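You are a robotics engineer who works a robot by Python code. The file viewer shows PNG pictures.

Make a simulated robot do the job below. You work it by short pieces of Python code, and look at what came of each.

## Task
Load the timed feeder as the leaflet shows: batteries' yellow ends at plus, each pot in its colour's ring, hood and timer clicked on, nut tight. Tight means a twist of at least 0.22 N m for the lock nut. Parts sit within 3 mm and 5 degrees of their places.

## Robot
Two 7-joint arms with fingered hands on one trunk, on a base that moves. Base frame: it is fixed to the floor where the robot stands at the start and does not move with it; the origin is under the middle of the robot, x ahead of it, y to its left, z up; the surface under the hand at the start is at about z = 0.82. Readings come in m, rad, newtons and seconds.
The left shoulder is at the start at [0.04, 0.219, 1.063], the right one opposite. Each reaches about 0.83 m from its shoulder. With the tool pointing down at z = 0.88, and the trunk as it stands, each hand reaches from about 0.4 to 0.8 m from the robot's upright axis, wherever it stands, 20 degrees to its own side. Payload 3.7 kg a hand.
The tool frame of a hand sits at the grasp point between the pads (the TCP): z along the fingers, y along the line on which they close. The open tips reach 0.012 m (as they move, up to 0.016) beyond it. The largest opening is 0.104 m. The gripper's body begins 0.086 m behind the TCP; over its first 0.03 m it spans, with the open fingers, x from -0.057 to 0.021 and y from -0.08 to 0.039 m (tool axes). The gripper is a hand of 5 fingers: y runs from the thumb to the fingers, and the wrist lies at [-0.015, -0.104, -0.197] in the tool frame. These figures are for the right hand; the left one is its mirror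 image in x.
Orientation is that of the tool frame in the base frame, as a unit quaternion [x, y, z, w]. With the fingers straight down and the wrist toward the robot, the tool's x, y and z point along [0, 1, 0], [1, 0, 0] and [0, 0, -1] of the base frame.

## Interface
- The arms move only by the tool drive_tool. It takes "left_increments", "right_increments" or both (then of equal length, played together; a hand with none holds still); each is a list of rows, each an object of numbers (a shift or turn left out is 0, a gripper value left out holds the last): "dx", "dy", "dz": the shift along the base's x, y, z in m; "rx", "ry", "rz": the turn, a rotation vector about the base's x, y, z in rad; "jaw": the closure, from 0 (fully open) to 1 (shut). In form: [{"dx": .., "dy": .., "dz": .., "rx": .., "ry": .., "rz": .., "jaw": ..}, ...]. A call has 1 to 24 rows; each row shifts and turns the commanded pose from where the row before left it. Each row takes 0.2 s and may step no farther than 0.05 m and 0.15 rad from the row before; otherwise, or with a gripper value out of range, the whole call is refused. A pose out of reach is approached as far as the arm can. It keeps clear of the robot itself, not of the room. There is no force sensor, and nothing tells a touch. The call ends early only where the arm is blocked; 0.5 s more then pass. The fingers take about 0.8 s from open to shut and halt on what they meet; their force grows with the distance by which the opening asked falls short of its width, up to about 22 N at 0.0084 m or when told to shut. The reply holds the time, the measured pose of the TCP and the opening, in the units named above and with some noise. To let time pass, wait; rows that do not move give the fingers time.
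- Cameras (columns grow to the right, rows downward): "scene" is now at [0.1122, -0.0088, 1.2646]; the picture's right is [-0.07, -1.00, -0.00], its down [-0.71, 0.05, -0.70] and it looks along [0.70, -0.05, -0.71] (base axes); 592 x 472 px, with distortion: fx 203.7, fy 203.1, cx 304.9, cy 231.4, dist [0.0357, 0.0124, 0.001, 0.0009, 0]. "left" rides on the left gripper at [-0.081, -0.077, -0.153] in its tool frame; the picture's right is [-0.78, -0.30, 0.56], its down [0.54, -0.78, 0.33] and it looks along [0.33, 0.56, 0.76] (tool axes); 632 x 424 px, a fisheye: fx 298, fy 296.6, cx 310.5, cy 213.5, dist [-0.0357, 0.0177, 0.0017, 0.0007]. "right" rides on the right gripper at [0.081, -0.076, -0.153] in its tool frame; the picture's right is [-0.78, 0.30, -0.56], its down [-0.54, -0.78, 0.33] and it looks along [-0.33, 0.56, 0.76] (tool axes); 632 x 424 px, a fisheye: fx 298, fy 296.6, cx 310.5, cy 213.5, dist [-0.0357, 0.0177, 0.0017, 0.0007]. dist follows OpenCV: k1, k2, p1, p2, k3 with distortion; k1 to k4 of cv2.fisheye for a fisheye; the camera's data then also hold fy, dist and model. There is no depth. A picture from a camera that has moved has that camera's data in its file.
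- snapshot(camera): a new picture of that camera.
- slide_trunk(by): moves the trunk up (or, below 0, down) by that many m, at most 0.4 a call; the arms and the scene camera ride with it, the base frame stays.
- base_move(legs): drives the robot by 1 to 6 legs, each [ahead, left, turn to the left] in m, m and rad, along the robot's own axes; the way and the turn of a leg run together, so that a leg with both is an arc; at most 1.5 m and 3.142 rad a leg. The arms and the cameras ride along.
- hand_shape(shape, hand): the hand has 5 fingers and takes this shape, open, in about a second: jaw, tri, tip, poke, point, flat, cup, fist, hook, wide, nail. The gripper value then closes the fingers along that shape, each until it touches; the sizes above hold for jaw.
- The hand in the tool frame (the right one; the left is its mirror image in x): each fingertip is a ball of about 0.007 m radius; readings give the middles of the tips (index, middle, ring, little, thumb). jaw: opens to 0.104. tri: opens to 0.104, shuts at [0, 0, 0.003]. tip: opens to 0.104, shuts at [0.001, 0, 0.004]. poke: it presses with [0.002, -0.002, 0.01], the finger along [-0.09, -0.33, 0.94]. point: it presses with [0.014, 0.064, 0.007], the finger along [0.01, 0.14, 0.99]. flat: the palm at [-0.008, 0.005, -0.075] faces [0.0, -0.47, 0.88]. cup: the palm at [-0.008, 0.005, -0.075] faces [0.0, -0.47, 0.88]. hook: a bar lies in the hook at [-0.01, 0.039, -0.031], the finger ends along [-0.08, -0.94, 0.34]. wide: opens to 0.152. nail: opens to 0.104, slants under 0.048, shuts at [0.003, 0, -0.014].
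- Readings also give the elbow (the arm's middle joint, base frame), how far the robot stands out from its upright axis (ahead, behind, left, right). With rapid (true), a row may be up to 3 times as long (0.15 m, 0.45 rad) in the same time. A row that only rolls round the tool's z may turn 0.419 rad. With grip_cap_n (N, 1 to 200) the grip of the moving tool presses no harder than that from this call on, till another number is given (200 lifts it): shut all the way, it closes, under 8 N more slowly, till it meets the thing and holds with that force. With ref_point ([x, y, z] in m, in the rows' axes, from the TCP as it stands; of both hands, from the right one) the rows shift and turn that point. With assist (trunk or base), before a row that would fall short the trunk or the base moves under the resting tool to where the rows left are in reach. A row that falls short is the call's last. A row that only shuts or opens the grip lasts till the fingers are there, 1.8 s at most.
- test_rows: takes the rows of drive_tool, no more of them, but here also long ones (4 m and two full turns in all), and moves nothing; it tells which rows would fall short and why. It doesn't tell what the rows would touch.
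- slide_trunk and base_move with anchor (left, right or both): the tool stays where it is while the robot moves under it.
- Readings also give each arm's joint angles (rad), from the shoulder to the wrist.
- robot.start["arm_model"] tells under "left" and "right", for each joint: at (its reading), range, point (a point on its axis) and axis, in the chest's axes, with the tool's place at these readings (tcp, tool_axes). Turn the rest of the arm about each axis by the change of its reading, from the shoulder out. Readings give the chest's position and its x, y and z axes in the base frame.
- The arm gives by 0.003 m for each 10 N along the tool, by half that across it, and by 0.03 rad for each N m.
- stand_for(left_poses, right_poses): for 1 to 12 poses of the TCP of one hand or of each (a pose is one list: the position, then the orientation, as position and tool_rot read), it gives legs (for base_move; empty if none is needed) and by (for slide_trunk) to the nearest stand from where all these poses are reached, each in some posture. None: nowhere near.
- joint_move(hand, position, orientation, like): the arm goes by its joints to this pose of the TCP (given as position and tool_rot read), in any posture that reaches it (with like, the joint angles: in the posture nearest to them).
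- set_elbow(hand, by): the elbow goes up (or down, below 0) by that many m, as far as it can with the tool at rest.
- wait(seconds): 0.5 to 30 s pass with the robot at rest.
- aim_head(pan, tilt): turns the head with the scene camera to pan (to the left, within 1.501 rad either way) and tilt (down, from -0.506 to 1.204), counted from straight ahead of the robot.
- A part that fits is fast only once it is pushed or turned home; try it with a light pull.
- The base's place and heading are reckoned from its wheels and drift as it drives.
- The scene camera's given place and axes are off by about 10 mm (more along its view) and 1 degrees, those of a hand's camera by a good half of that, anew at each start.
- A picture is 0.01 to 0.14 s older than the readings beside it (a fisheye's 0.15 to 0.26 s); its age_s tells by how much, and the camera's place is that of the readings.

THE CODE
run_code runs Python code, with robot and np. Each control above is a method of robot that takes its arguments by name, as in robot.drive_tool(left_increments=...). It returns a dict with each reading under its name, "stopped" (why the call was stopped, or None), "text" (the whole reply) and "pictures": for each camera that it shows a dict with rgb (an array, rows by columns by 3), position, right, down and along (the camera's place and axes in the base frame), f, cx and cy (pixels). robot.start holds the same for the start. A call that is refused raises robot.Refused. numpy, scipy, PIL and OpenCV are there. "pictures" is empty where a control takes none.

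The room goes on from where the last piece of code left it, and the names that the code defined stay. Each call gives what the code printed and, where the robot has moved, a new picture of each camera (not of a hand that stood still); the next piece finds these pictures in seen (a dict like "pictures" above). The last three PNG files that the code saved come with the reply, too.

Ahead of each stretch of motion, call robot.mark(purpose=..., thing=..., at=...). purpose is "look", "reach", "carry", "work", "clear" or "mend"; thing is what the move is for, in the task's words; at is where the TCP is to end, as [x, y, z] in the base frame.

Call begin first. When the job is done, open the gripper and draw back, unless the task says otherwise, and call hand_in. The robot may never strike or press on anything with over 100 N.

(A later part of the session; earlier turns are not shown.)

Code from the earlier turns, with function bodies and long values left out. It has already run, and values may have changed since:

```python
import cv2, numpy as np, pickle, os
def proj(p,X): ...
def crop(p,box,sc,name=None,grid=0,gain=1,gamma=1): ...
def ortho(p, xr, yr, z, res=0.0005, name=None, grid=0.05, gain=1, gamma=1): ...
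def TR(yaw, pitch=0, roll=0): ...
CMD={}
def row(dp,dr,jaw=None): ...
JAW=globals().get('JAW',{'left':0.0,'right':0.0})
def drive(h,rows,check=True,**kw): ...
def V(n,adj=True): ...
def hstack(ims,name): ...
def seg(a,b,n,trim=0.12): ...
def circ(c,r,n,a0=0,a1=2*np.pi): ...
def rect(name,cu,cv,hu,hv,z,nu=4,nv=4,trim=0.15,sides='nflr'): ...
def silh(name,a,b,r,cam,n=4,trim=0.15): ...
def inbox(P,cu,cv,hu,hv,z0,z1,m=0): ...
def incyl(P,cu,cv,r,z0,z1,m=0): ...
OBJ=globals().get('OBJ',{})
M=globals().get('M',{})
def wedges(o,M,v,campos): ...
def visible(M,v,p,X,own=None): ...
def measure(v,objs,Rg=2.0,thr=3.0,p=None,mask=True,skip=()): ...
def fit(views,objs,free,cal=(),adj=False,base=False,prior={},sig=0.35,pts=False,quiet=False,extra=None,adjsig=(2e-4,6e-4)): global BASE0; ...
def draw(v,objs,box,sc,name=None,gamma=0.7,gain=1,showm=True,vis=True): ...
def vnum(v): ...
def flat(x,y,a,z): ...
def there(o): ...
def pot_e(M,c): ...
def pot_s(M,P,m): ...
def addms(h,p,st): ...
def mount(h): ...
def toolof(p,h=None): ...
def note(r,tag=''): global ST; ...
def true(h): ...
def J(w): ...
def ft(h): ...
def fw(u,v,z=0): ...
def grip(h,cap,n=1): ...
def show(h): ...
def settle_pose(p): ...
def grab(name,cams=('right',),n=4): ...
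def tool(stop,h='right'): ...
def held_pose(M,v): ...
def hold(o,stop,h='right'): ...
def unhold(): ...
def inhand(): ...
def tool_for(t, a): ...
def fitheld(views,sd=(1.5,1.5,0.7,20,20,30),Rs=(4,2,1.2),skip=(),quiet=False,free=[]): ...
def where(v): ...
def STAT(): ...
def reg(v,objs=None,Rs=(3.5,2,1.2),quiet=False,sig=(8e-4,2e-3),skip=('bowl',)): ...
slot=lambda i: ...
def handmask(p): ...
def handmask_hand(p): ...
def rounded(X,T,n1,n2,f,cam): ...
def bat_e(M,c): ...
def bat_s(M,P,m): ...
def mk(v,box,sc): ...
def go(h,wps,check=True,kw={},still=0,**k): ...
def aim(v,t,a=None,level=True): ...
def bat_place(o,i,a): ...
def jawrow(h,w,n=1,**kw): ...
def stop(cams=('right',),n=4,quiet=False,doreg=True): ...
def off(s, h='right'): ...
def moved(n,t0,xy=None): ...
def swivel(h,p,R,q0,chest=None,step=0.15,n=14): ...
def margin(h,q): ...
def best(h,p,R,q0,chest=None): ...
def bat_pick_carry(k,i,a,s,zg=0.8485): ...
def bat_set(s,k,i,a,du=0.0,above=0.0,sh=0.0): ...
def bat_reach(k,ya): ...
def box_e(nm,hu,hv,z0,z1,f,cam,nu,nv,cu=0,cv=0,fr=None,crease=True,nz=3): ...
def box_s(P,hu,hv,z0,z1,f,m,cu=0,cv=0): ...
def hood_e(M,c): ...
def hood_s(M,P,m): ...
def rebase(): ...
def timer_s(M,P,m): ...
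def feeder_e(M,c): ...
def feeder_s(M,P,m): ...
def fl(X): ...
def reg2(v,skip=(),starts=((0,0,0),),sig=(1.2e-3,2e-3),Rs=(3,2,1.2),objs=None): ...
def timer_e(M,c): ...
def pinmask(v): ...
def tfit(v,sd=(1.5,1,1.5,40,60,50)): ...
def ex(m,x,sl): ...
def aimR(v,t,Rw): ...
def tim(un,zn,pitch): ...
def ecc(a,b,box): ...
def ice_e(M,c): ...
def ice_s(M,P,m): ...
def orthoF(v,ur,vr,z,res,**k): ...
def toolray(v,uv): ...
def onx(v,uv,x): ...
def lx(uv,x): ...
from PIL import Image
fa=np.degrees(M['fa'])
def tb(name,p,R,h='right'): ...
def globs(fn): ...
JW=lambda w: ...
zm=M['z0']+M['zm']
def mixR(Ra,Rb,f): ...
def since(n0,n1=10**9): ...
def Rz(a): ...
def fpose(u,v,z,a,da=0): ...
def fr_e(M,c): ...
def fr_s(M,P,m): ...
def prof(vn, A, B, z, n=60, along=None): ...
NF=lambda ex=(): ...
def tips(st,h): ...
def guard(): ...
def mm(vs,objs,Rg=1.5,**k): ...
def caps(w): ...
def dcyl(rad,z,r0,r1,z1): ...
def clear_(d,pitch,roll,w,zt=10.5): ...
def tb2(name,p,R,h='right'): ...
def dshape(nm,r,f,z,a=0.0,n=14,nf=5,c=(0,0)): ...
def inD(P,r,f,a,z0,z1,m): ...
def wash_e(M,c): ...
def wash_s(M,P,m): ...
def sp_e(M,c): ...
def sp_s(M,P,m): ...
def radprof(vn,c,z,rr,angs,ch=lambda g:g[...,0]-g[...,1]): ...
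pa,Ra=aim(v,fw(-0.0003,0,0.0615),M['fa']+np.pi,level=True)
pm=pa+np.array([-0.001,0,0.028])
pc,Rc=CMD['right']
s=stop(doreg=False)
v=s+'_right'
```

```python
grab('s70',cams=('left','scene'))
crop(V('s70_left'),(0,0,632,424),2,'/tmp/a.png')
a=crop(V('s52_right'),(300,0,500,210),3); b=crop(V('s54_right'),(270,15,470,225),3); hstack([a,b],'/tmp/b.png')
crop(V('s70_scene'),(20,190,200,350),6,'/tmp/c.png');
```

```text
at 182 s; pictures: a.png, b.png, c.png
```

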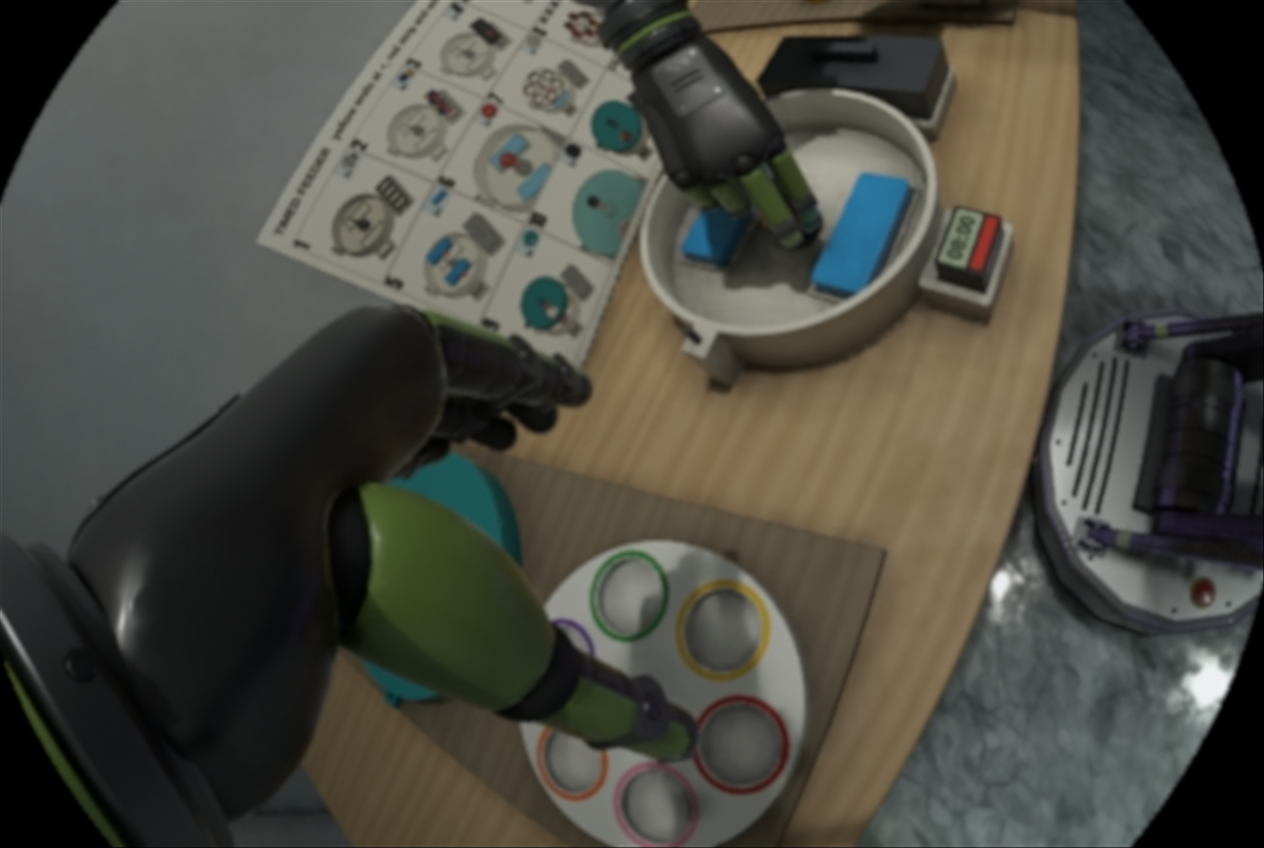

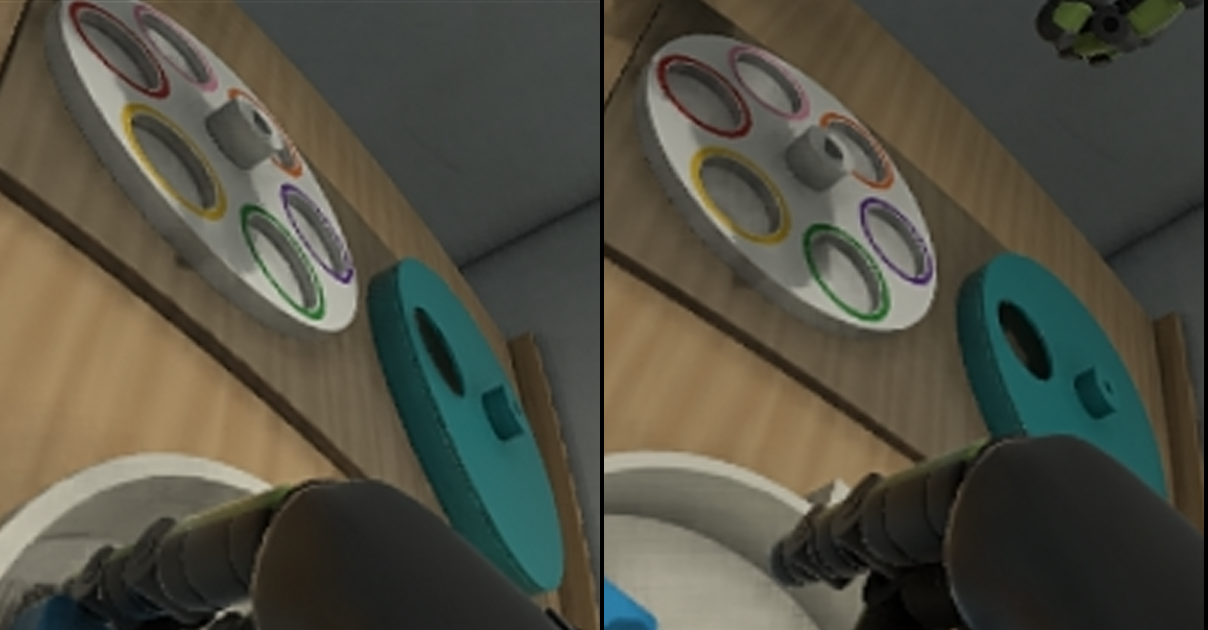

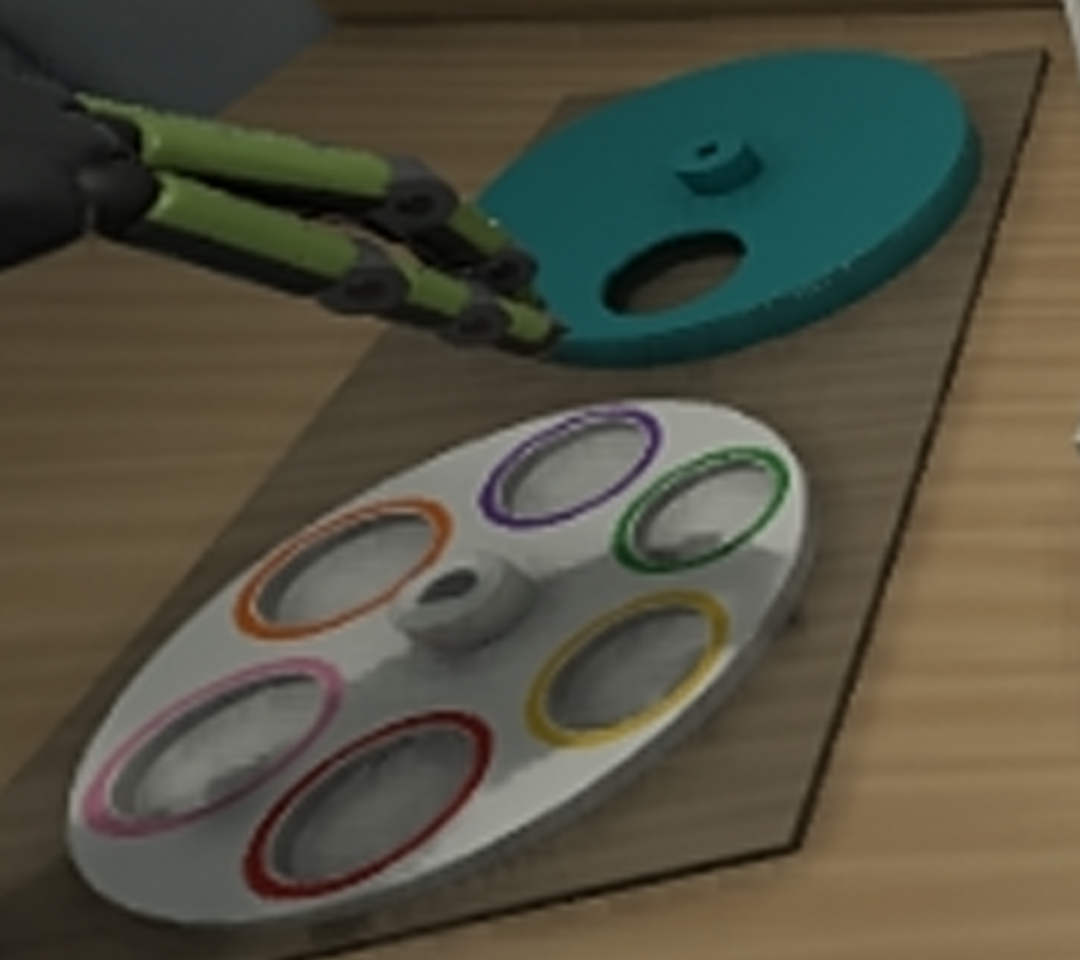

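```python
ims=[ortho(V(vn),(0.41,0.93),(0.20,0.48),zm+0.012,0.0006,grid=0.05,gamma=0.8) for vn in ['s70_scene','s54_right','s2_left']]
hstack(ims,'/tmp/a.png')
```

```text
at 182 s; pictures: a.png
```

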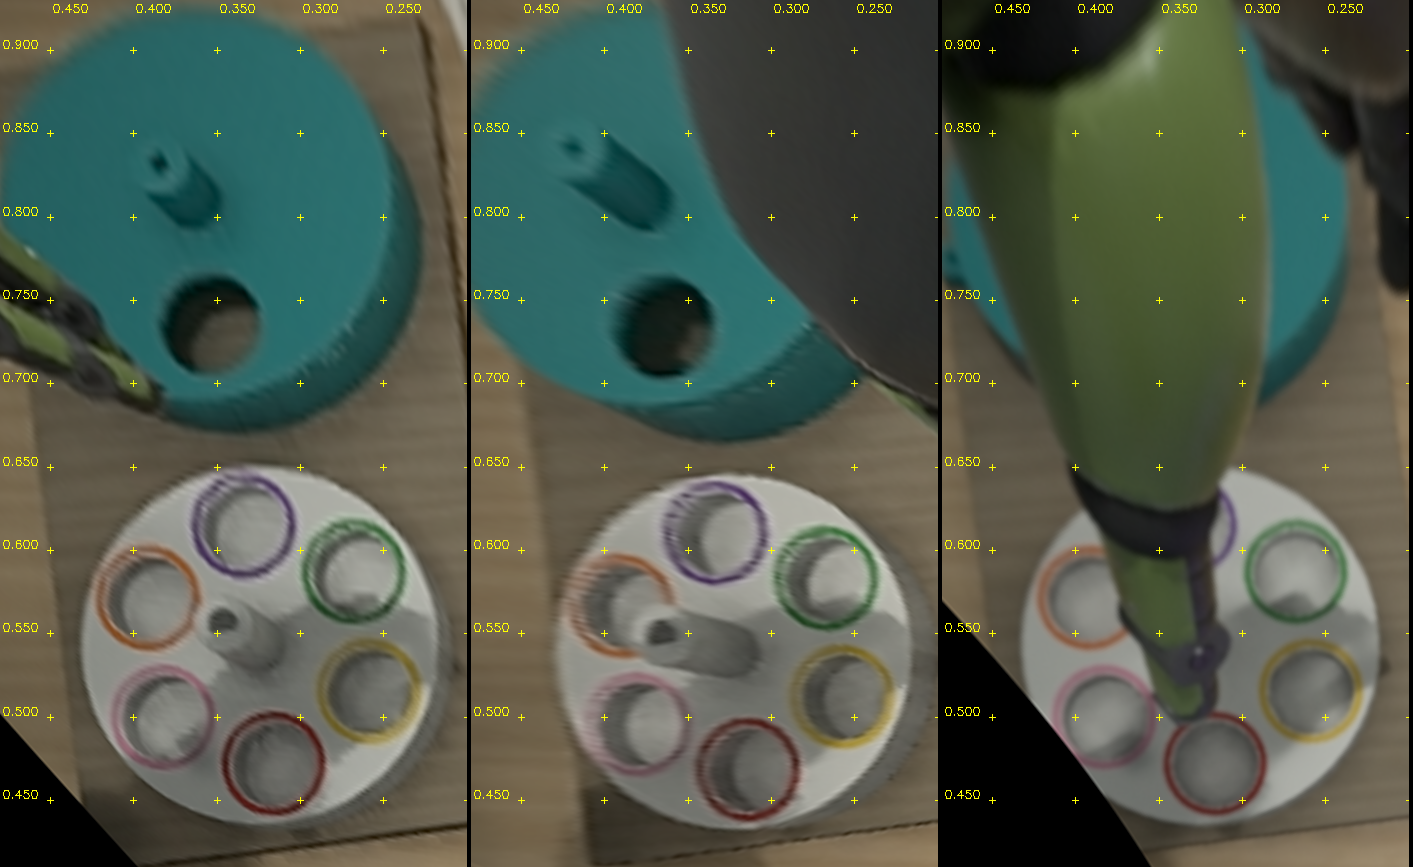

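```python
M.update(Cx=0.542,Cy=0.325,Ca=np.radians(7),Cr=0.1068,Ct=0.012,Cc=0.072,Cp=0.0255,Cd=0.003,Co=0.0315,Ci=0.028,Ch=0.016,Cz=0.036,Cq=0.0085,Cf=0.005,Cb=np.pi,Cz0=0.0,Crh=0.0005)
COL=['red','yel','grn','pur','ora','pnk']
def ringc(M,k): a=np.pi+k*np.pi/3; return M['Cc']*np.cos(a),M['Cc']*np.sin(a)
def car_e(M,c):
    E={'to':circ((0,0,M['Ct']),M['Cr'],48),'bo':circ((0,0,0),M['Cr'],48),'ht':circ((0,0,M['Cz']),M['Ch'],20),'hb':circ((0,0,M['Ct']),M['Ch'],16)}
    E.update(silh('hs',np.array([0,0,M['Ct']]),np.array([0,0,M['Cz']]),M['Ch'],c,5))
    E.update(dshape('hd',M['Cq'],M['Cf'],M['Cz'],M['Cb']))
    for k in range(6):
        x,y=ringc(M,k)
        E['ro%d'%k]=circ((x,y,M['Ct']+M['Crh']),M['Co'],16); E['ri%d'%k]=circ((x,y,M['Ct']+M['Crh']),M['Ci'],16)
        E['pt%d'%k]=circ((x,y,M['Ct']),M['Cp'],12); E['pb%d'%k]=circ((x,y,M['Cd']),M['Cp'],12)
    return E
def car_s(M,P,m):
    o=incyl(P,0,0,M['Cr'],0,M['Ct'],m)
    for k in range(6):
        x,y=ringc(M,k); o&=~incyl(P,x,y,M['Cp'],M['Cd'],1,-m)
    return (o|incyl(P,0,0,M['Ch'],0,M['Cz'],m))&~inD(P,M['Cq'],M['Cf'],M['Cb'],-1,1,-m)
OBJ['car']=dict(pose=lambda M,v:(np.array([M['Cx'],M['Cy'],M['z0']+M['zm']+M['Cz0']]),Rz(M['Ca'])),edges=car_e,solid=car_s,views=there('car'))
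M.update(Lx=0.788,Ly=0.350,La=np.radians(8),Lr=0.116,Lh=0.026,Lk=0.0155,Lz=0.044,Lq=0.0045,Lw=0.072,Lwr=0.029,Lt=0.003)
def lid_e(M,c):
    E={'to':circ((0,0,M['Lh']),M['Lr'],48),'bo':circ((0,0,0),M['Lr'],48),'kt':circ((0,0,M['Lz']),M['Lk'],20),'kb':circ((0,0,M['Lh']),M['Lk'],16),'kh':circ((0,0,M['Lz']),M['Lq'],10),'wt':circ((-M['Lw'],0,M['Lh']),M['Lwr'],20)}
    E.update(silh('ks',np.array([0,0,M['Lh']]),np.array([0,0,M['Lz']]),M['Lk'],c,4))
    E.update(silh('os',np.array([0,0,0.]),np.array([0,0,M['Lh']]),M['Lr'],c,3))
    return E
def lid_s(M,P,m):
    o=incyl(P,0,0,M['Lr'],0,M['Lh'],m)&~incyl(P,0,0,M['Lr']-0.004,-1,M['Lh']-M['Lt'],-m)&~incyl(P,-M['Lw'],0,M['Lwr'],-1,1,-m)
    return (o|incyl(P,0,0,M['Lk'],M['Lh']-0.002,M['Lz'],m))&~incyl(P,0,0,M['Lq'],-1,1,-m)
OBJ['lid']=dict(pose=lambda M,v:(np.array([M['Lx'],M['Ly'],M['z0']+M['zm']+M['Cz0']]),Rz(M['La'])),edges=lid_e,solid=lid_s,views=there('lid'))
vc=['s70_scene','s47_scene','s0_scene','s54_right','s52_right','s51_right','s70_right','s46_right','s2_left','s70_left','s1_left','s0_left']
mm(vc,['car','lid'],3)
a=draw('s70_scene',['car','lid'],(20,190,200,350),5); b=draw('s54_right',['car','lid'],(270,15,470,175),5)
c=draw('s70_left',['car','lid'],(170,220,420,424),4); d=draw('s0_left',['car','lid'],(0,0,632,424),2)
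Image.fromarray(a).save('/tmp/a.png');Image.fromarray(b).save('/tmp/b.png');Image.fromarray(d).save('/tmp/c.png')
```

```text
at 182 s; pictures: a.png, b.png, c.png
```

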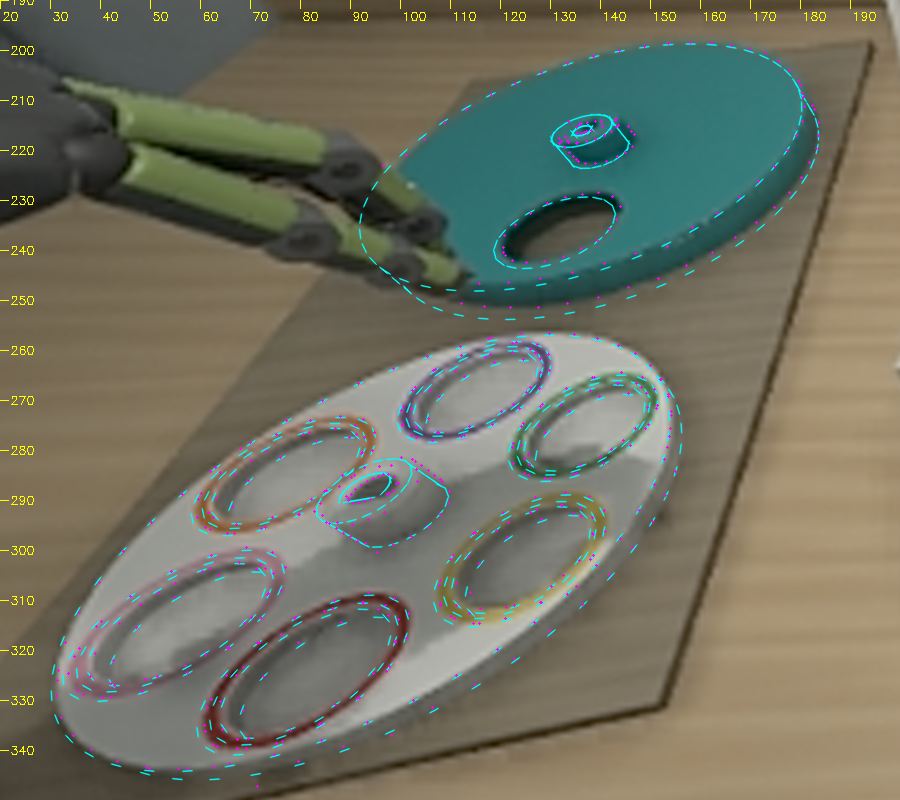

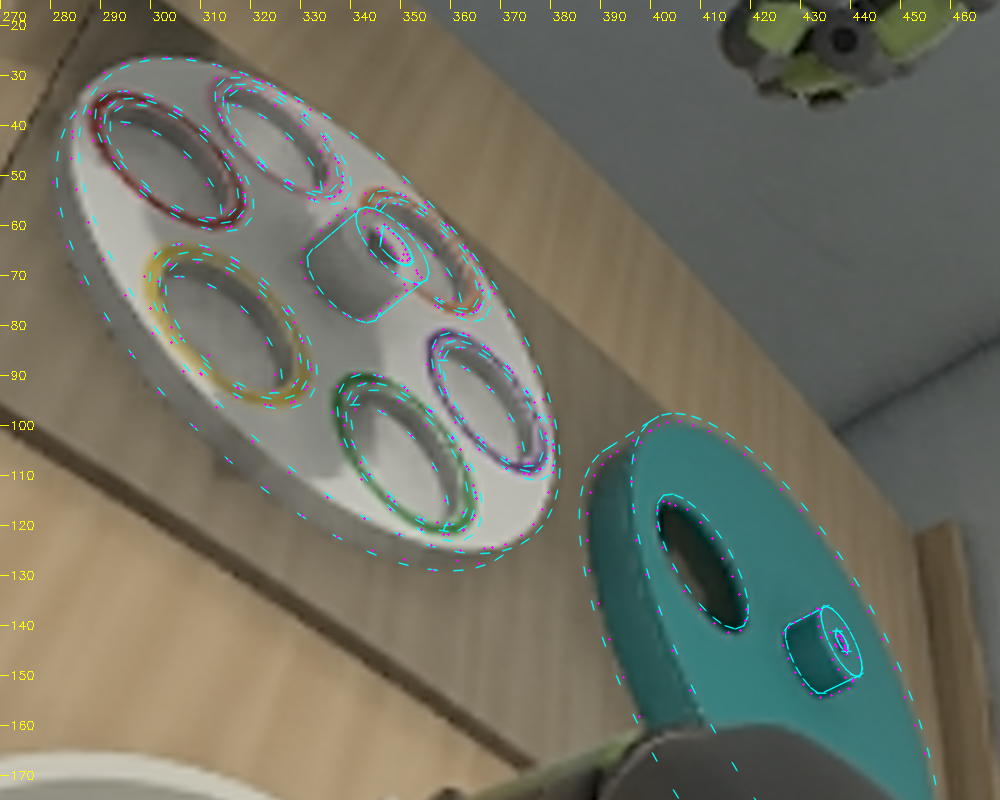

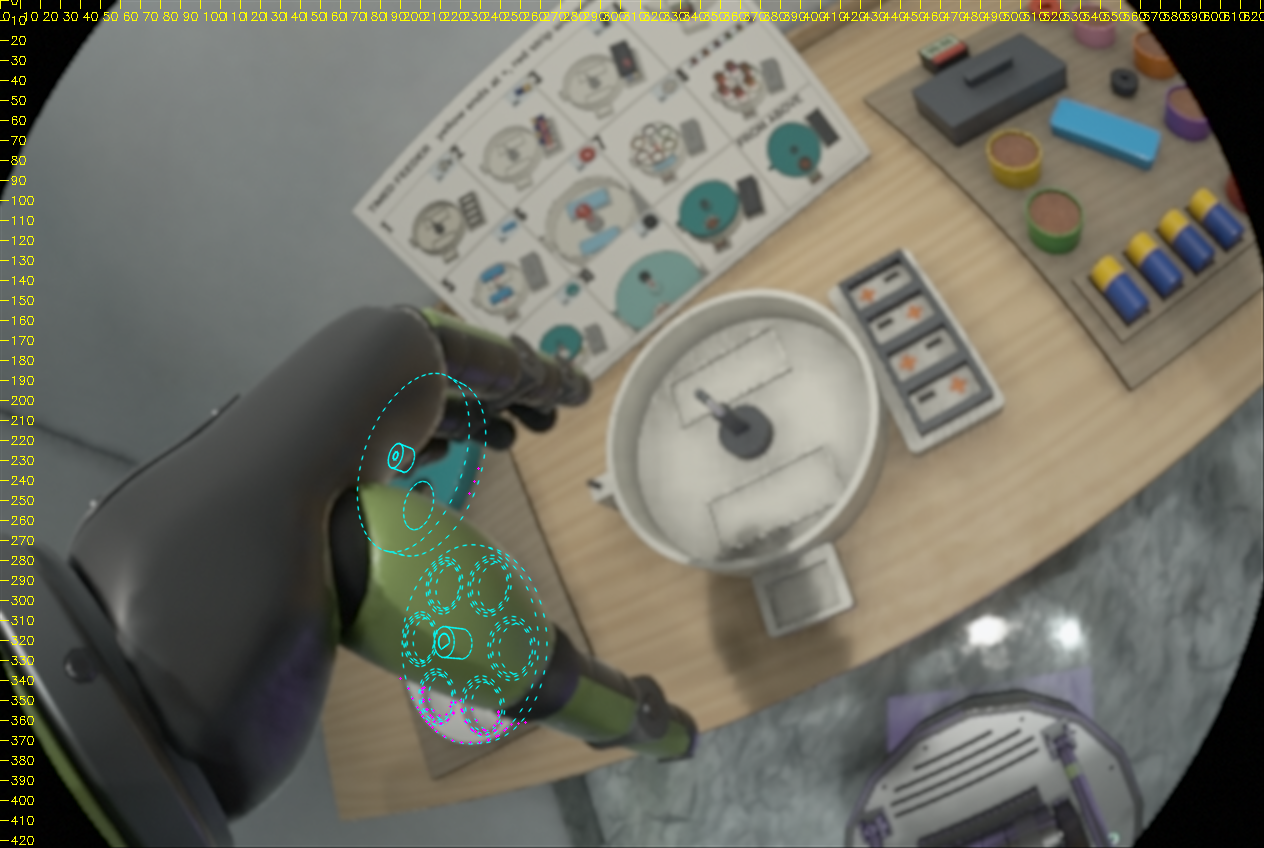

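```python
M.update(Cz0=0.003,Ct=0.010,Lz0=0.003,Lh=0.022,Lr=0.113,Lx=0.79,Ly=0.347,Cz=0.033,Lz=0.041)
OBJ['lid']['pose']=lambda M,v:(np.array([M['Lx'],M['Ly'],M['z0']+M['zm']+M['Lz0']]),Rz(M['La']))
vc=['s70_scene','s47_scene','s54_right','s52_right','s51_right','s70_right','s46_right','s2_left','s70_left','s1_left','s0_scene']
for v_ in ['s70_scene','s70_left']: reg(v_,objs=NF(['car','lid','washer']))
fr=['Cx','Cy','Ca','Cr','Ct','Cc','Cp','Cd','Ch','Cz','Cq','Cz0','Lx','Ly','La','Lr','Lh','Lk','Lz','Lq','Lw','Lwr','Lz0']
for Rg in (3,2,1.5,1.2):
    mm(vc,NF(['washer']),Rg,skip=('bowl','ro','ri'))
    fit(vc,NF(['washer']),fr,adj=(Rg<2.5),quiet=(Rg>1.3))
a=draw('s70_scene',['car','lid'],(20,190,200,350),5); b=draw('s54_right',['car','lid'],(270,15,470,175),5)
c=draw('s70_left',['car','lid'],(170,220,420,424),4)
Image.fromarray(a).save('/tmp/a.png');Image.fromarray(b).save('/tmp/b.png');Image.fromarray(c).save('/tmp/c.png')
```

```text
s70_scene 544 med 0.16 px [-0.3 -0.2  0.6 -1.1  1.4  2.1]

s70_left 481 med 0.26 px [-0.6  0.5 -0.7 -2.9  0.6  1.7]
Cx 542.1(0.1), Cy 325.0(0.1), Ca 127.1(0.8), Cr 107.0(0.1), Ct 10.9(0.1), Cc 71.7(0.1), Cp 26.0(0.0), Cd 2.1(0.1), Ch 16.7(0.1), Cz 33.8(0.1), Cq 7.0(0.1), Cz0 -0.1(0.1), Lx 795.3(0.2), Ly 352.5(0.2), La 135.5(2.9), Lr 115.3(0.1), Lh 23.3(0.1), Lk 16.5(0.1), Lz 41.5(0.2), Lq 4.5(0.2), Lw 72.5(0.2), Lwr 28.6(0.1), Lz0 -1.6(0.2)
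s70_scene 748 med 0.18 px [-0.4 -0.2  0.2 -0.5  0.9  1.1]
s47_scene 1038 med 0.16 px [-0.3 -0.2  0.  -0.5  0.6  1.4]
s54_right 611 med 0.31 px [ 0.1 -0.1 -0.9 -1.4  0.5  1.3]
s52_right 462 med 0.26 px [-0.2 -1.5 -0.3 -0.2  1.1  0.2]
s51_right 444 med 0.24 px [ 0.8 -0.2 -0.7 -1.7  0.7  1.3]
s70_right 376 med 0.34 px [-0.4 -0.9  0.2 -0.7  0.9  1.5]
s46_right 334 med 0.27 px [-1.3 -0.1 -1.4  1.   2.   2.2]
s2_left 466 med 0.26 px [ 0.2  0.  -0.4 -0.4 -0.1  0.6]
s70_left 481 med 0.28 px [-0.2  0.1 -0.2 -1.3  1.   0.4]
s1_left 1225 med 0.20 px [ 0.2  0.1 -0.3 -0.2  0.4  0.3]
s0_scene 1385 med 0.19 px [ 0.1  0.   0.1 -0.9  0.5  1.1]
at 182 s; pictures: a.png, b.png, c.png
```

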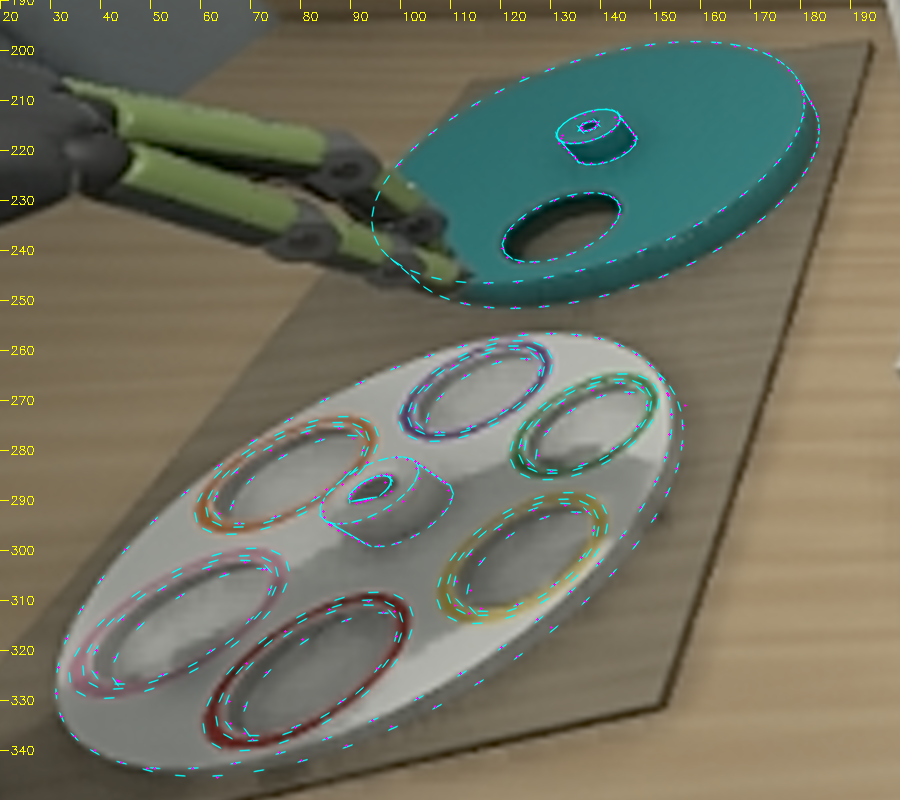

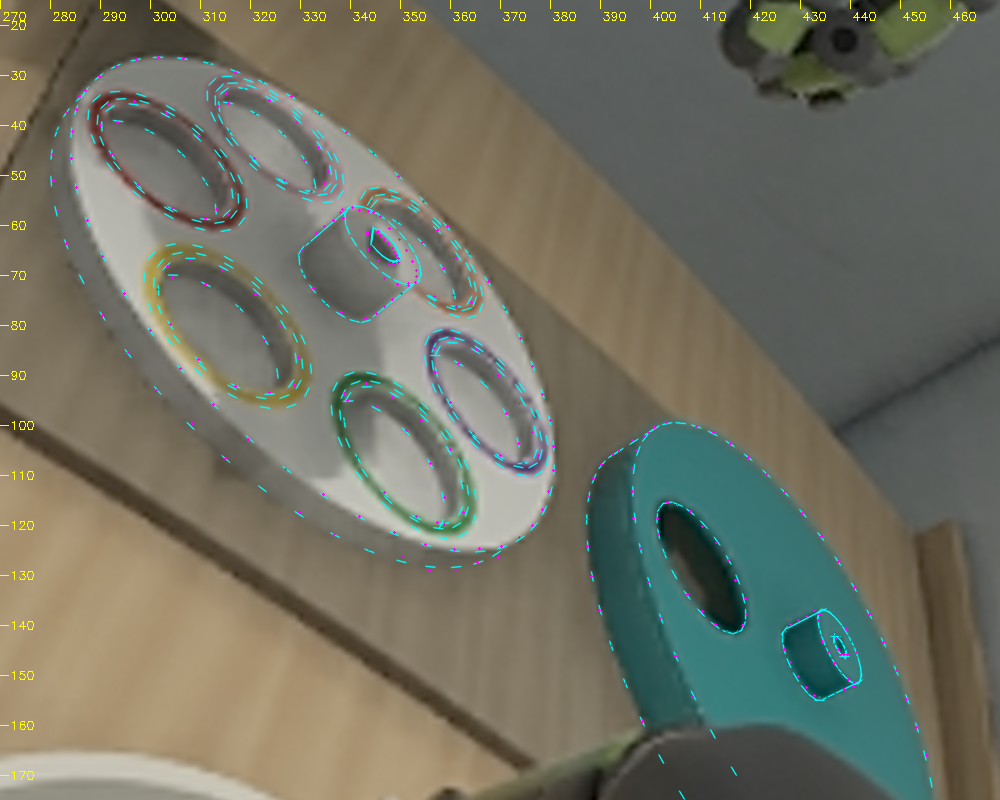

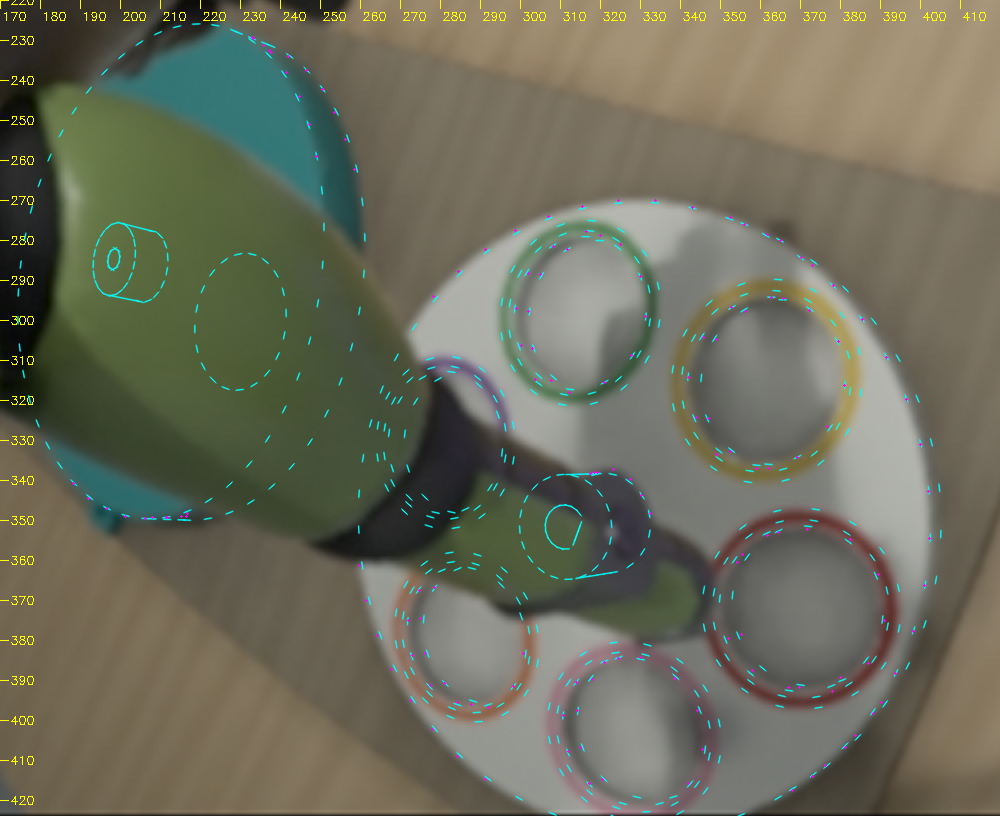

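```python
pc,Rc=CMD['right']
pwait=np.array([M['yelx'],M['yely'],0.905]); Rwait=TR(75)
robot.mark(purpose='clear',thing='washer',at=list(pwait))
r=drive('right',[row([0,0,-0.001],[0,0,0],J(0.052))],grip_cap_n=200)
unhold()
r=go('right',[(pc+np.array([0,0,0.09]),Rc),(np.array([0.61,-0.16,0.96]),TR(110)),(pwait+np.array([0,0.03,0.035]),TR(80)),(pwait,Rwait)],v=0.04,jaw=J(0.064),jaw_span=(0.4,0.9),still=1)
M.update(iWu=0.,iWv=0.,iWz=M['zh'],iWa=0.)
OBJ['inwasher']=dict(pose=fpose('iWu','iWv','iWz','iWa',np.pi),edges=wash_e,solid=wash_s,views=since(71))
s=stop(cams=('right','scene','left'),doreg=False); print(s)
for c_ in('right','scene','left'): reg(s+'_'+c_,objs=NF(['inwasher']))
vs=[s+'_'+c_ for c_ in('right','scene','left')]
mm(vs,['inwasher','inice0','inice1'],1.5); fit(vs,['inwasher','inice0','inice1'],['iWz','iI0u','iI0v','iI0z','iI0a','iI1u','iI1v','iI1z','iI1a'])
a=draw(s+'_scene',['inwasher','inice0','inice1'],(205,230,305,310),7)
uv=proj(V(s+'_left'),fw(0,0,0.02)[None])[0].astype(int)
b=draw(s+'_left',['inwasher','inice0','inice1'],(uv[0]-70,uv[1]-56,uv[0]+70,uv[1]+56),5)
hstack([a,b],'/tmp/a.png')
```

```text
right t 182.5 pos [ 0.5814 -0.0294  0.8576] yaw 130.4 err mm [-1.8  0.5  1.7] rot mrad [-3. -1.  4.] open 0.0402 q [ 1.39 -0.04 -1.48  0.95  1.98 -1.36 -1.37]
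right t 185.8 pos [ 0.6536 -0.3696  0.9055] yaw 74.9 err mm [0.8 1.5 0.5] rot mrad [ 4.  3. -1.] open 0.0635 q [ 1.45  0.9  -1.44  1.44  1.98 -1.15 -0.88]
s71

s71_right 422 med 0.21 px [0.7 0.1 1.4 0.1 0.7 4.5]

s71_scene 1368 med 0.16 px [-0.6 -0.3 -0.2 -0.5  0.1  1.6]

s71_left 819 med 0.24 px [-0.5  0.4 -0.9 -3.3  1.4  1.6]
iWz 17.2(0.1), iI0u 60.9(0.1), iI0v -0.8(0.3), iI0z -0.2(0.3), iI0a 9.1(4.5), iI1u -60.1(0.1), iI1v -0.3(0.3), iI1z -0.8(0.2), iI1a -4.1(4.2)
s71_right 105 med 0.17 px 
s71_scene 110 med 0.16 px 
s71_left 104 med 0.23 px
at 186 s; pictures: scene, right, a.png
```

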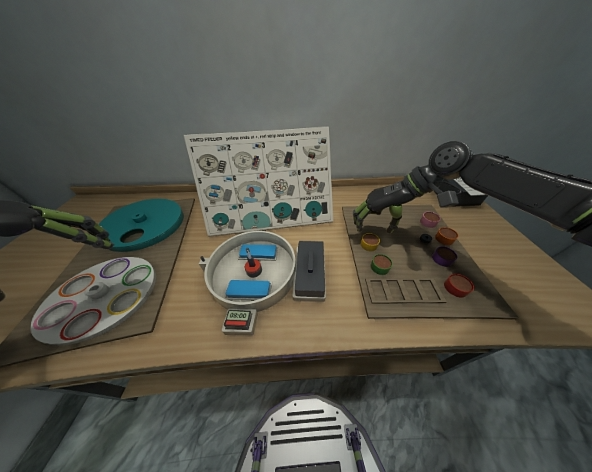

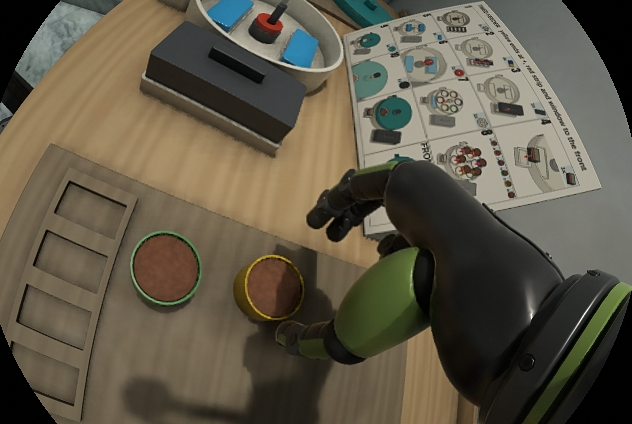

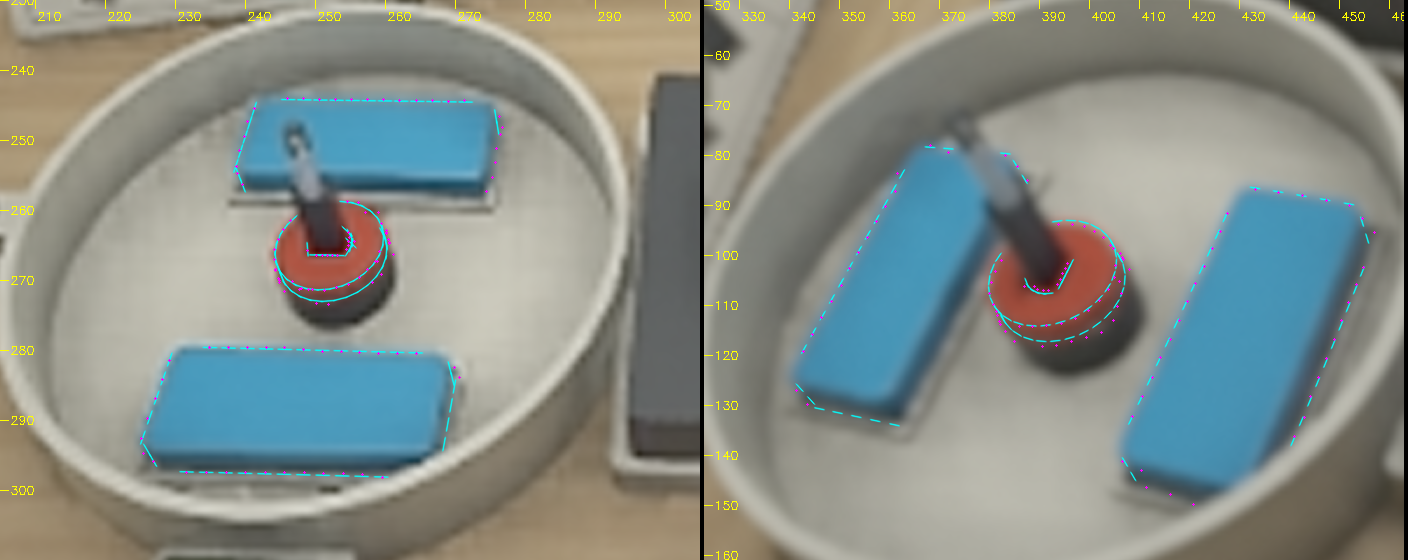

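```python
show('left'); print(CMD['left'][0])
ca=np.degrees(M['Ca']); la=np.degrees(M['La'])
for y in (-45,-30,-15,0,15):
    tb2('car %d'%y,(M['Cx'],M['Cy'],zm+0.025),TR(y),'left')
    tb2('  up',(M['Cx'],M['Cy'],0.965),TR(y),'left')
    tb2('  S hi',fw(0,0,0.135),TR(y-ca+fa),'left'); tb2('  S lo',fw(0,0,0.05),TR(y-ca+fa),'left')
    tb2('  lid',(M['Lx'],M['Ly'],zm+0.035),TR(y),'left')
```

```text
left t 185.8 pos [0.4796 0.2223 1.0325] yaw -40.1 err mm [-0.4  2.3  2.5] rot mrad [-0. -4. -2.] open 0.1039 q [ 1.68  1.69 -1.28  2.05  1.94 -1.31 -0.3 ]
[0.48 0.22 1.03]
car -45 ('margin 0.84 (j5)', [0.03, 1.49, -0.16, 1.55, 2.02, -1.02, -0.98], 'elbow z 1.092', array([1.09, 1.12]))
  up ('margin 0.76 (j6)', [1.9, 1.57, -1.76, 1.56, 2.04, -1.25, -0.84], 'elbow z 1.124', array([1.11, 1.12]))
  S hi ('margin 0.56 (j4)', [1.1, 0.76, -0.83, 1.95, 1.38, -1.42, 0.01], 'elbow z 1.024', array([0.92, 1.29]))
  S lo ('margin 0.57 (j4)', [1.03, 0.84, -1.04, 1.95, 1.3, -1.15, -0.03], 'elbow z 1.014', array([0.88, 1.24]))
  lid None
car -30 ('margin 0.84 (j4)', [0.47, 1.64, -0.76, 1.68, 2.01, -0.73, -0.69], 'elbow z 1.134', array([1.1 , 1.17]))
  up ('margin 0.82 (j4)', [0.46, 1.73, -0.47, 1.69, 2.04, -0.99, -0.58], 'elbow z 1.165', array([1.1 , 1.23]))
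  S hi ('margin 0.47 (j4)', [1.32, 0.86, -1.14, 2.05, 1.29, -1.26, 0.4], 'elbow z 1.075', array([0.92, 1.29]))
  S lo ('margin 0.47 (j4)', [1.78, 0.86, -1.99, 2.04, 1.2, -0.71, 0.61], 'elbow z 1.158', array([0.87, 1.24]))
  lid None
car -15 ('margin 0.72 (j4)', [0.1, 1.77, -0.52, 1.8, 1.84, -0.49, -0.24], 'elbow z 1.176', array([1.09, 1.2 ]))
  up ('margin 0.70 (j4)', [0.45, 1.83, -0.52, 1.82, 1.9, -0.82, -0.2], 'elbow z 1.192', array([1.07, 1.26]))
  S hi ('margin 0.40 (j4)', [1.41, 0.85, -1.25, 2.11, 1.14, -1.33, 0.76], 'elbow z 1.092', array([0.92, 1.3 ]))
  S lo ('margin 0.40 (j4)', [1.85, 0.81, -2.07, 2.11, 0.98, -0.82, 1.1], 'elbow z 1.175', array([0.86, 1.26]))
  lid None
car 0 ('margin 0.61 (j4)', [-0.13, 1.93, -0.43, 1.9, 1.37, -0.33, 0.55], 'elbow z 1.220', array([1.08, 1.22]))
  up ('margin 0.59 (j4)', [0.43, 1.87, -0.52, 1.92, 1.63, -0.78, 0.27], 'elbow z 1.204', array([1.07, 1.28]))
  S hi ('margin 0.36 (j4)', [1.5, 0.8, -1.35, 2.15, 1.04, -1.45, 1.11], 'elbow z 1.109', array([0.96, 1.33]))
  S lo ('margin 0.37 (j4)', [1.91, 0.71, -2.15, 2.14, 0.89, -0.97, 1.5], 'elbow z 1.195', array([0.86, 1.27]))
  lid ('margin 0.41 (j4)', [1.42, 0.73, -1.44, 0.44, 1.71, -0.87, -0.38], 'elbow z 1.087', array([1.04, 1.12]))
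car 15 ('margin 0.53 (j4)', [-0.12, 1.88, -0.38, 1.98, 0.98, -0.55, 1.12], 'elbow z 1.207', array([1.09, 1.21]))
  up ('margin 0.51 (j4)', [0.32, 1.9, -0.43, 2.0, 1.39, -0.84, 0.75], 'elbow z 1.217', array([1.08, 1.28]))
  S hi ('margin 0.36 (j4)', [1.68, 0.73, -1.56, 2.15, 1.04, -1.53, 1.46], 'elbow z 1.148', array([1.01, 1.34]))
  S lo ('margin 0.37 (j4)', [1.9, 0.62, -2.13, 2.15, 0.9, -1.17, 1.78], 'elbow z 1.199', array([0.86, 1.28]))
  lid ('margin 0.62 (j4)', [1.43, 0.79, -1.49, 0.65, 1.42, -0.84, 0.17], 'elbow z 1.089', array([1.01, 1.14]))
at 186 s; pictures: none, as the robot has not moved
```

```python
Rk=TR(-30)
ck=np.array([M['Cx'],M['Cy'],zm+M['Cz0']])
ph=ck+np.array([0,0,0.056])-np.array([-0.0004,0.002,0.002])
robot.mark(purpose='reach',thing='carousel',at=list(ck+np.array([0,0,0.025])))
r=robot.hand_shape(shape='tri',hand='left'); note(r); JAW['left']=0
r=go('left',[(ph+np.array([-0.012,-0.02,0.04]),TR(-32)),(ph,Rk)],v=0.03,jaw=J(0.05),jaw_span=(0.2,0.9),still=2)
ft('left')
s=stop(cams=('left','scene'),doreg=False); v=s+'_left'
reg(v,objs=NF(),skip=('bowl','ro','ri')); print(s,off(s,'left'))
draw(v,['car'],(200,150,480,424),3,'/tmp/a.png')
Image.fromarray(ortho(V(v),(M['Cx']-0.025,M['Cx']+0.025),(M['Cy']-0.025,M['Cy']+0.025),zm+M['Cz0']+M['Cz'],0.00008,grid=0.01)).save('/tmp/b.png')
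```

```text
left t 189.7 pos [0.5415 0.3242 0.8847] yaw -30.0 err mm [-1.   1.2  1.8] rot mrad [-1. -3.  0.] open 0.0492 q [ 1.42  1.64 -1.55  1.7   1.92 -0.88 -0.62]
tips [[-8.7, 32.8, 4.4], [7.8, 31.5, 4.7], [25.2, -6.3, -55.4], [35.7, -8.5, -62.2], [-0.1, -33.3, 3.3]]

s72_left 190 med 0.27 px [ 1.5  0.7 -0.8  0.8  3.5  0.6]
s72 [-7.68203457e-05  2.02123945e-03  1.01879423e-03]
at 190 s; pictures: scene, left, a.png, b.png
```

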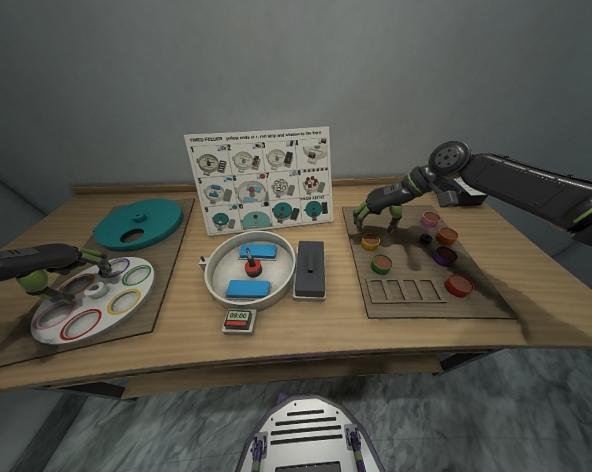

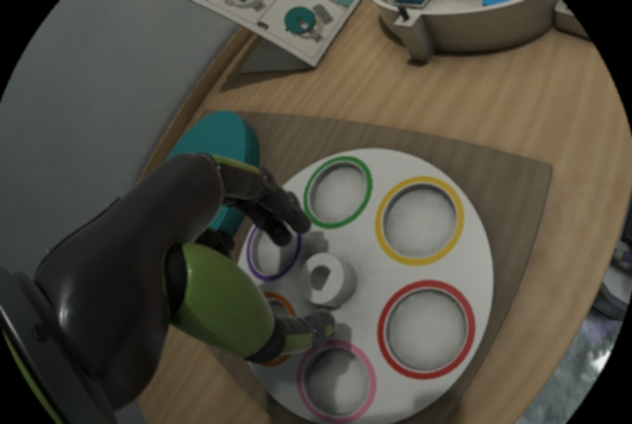

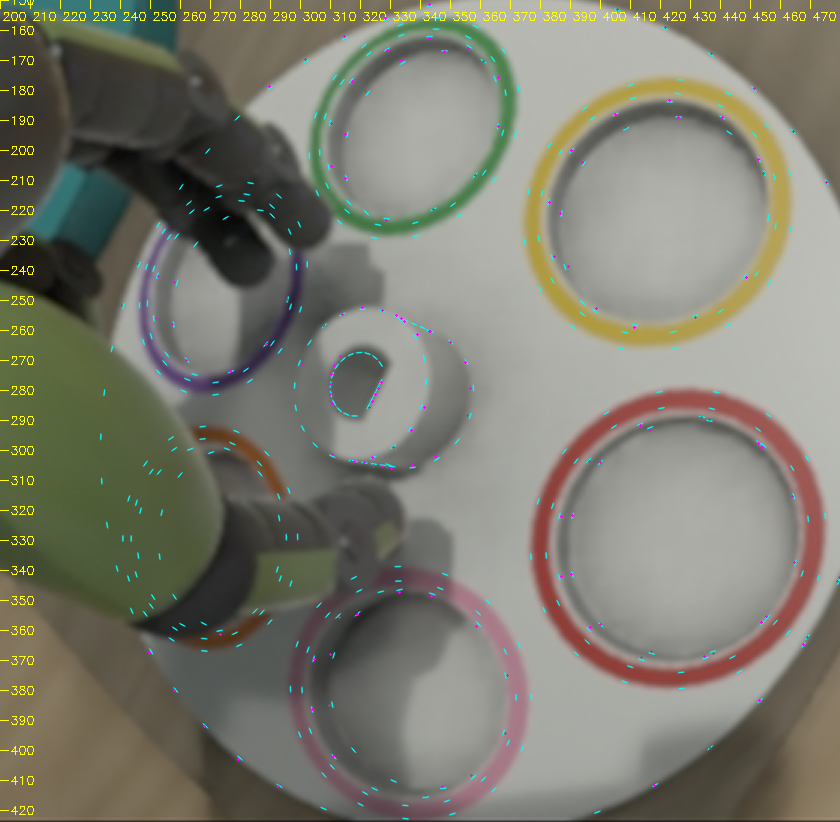

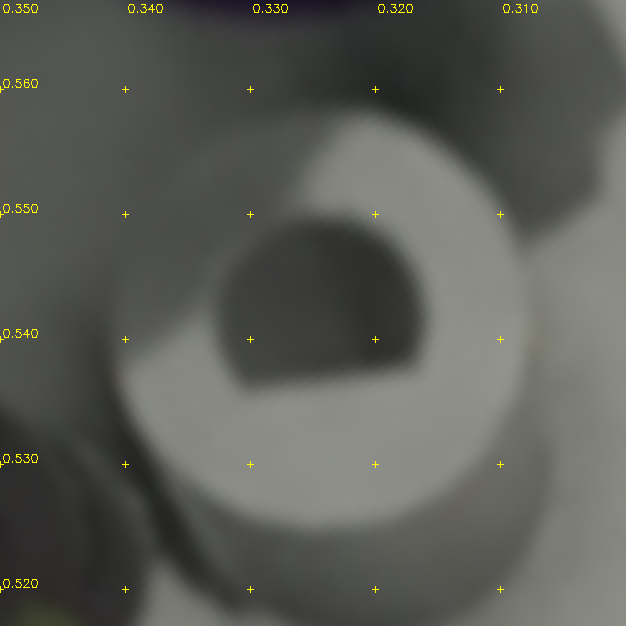

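```python
M.update(Cq=0.0084,Cf=0.0048)
vc=['s72_left','s71_scene','s54_right','s52_right','s71_left','s51_right']
for Rg in (2.5,1.5):
    mm(vc[:1],NF(),Rg,skip=('bowl',)); mm(vc[1:],NF(),1.2,skip=('bowl','ro','ri'))
    fit(vc,NF(),['Cx','Cy','Ca','Cr','Ct','Cc','Cp','Cd','Ch','Cz','Cq','Cf','Cb','Cz0','Co','Ci','Crh'],adj=True,adjsig=(0.0008,0.002),quiet=(Rg>2))
draw('s72_left',['car'],(280,150,500,400),4,'/tmp/a.png')
print(off('s72','left'))
```

```text
Cx 541.6(0.1), Cy 324.5(0.2), Ca 128.9(0.8), Cr 106.9(0.1), Ct 10.7(0.1), Cc 71.8(0.1), Cp 25.5(0.0), Cd 2.4(0.2), Ch 16.8(0.1), Cz 32.3(0.2), Cq 8.1(0.1), Cf 4.9(0.2), Cb 3140.8(18.6), Cz0 0.1(0.2), Co 31.0(0.1), Ci 27.2(0.1), Crh 1.2(0.1)
s72_left 378 med 0.13 px [ 0.6  0.8 -1.6 -1.8  0.8  1.7]
s71_scene 1050 med 0.17 px [-0.6 -0.4 -0.3 -0.6 -0.1  1.8]
s54_right 624 med 0.27 px [ 0.7 -0.4 -1.9  0.1  0.1  2.9]
s52_right 457 med 0.23 px [-0.2 -1.6 -0.3  0.7  2.1  0.3]
s71_left 578 med 0.23 px [-0.3  0.8 -1.3 -4.8  1.5  1.5]
s51_right 444 med 0.24 px [ 1.  -0.3 -1.  -0.6  1.3  2. ]
[-0.00059322  0.00185945  0.00046351]
at 190 s; pictures: a.png
```

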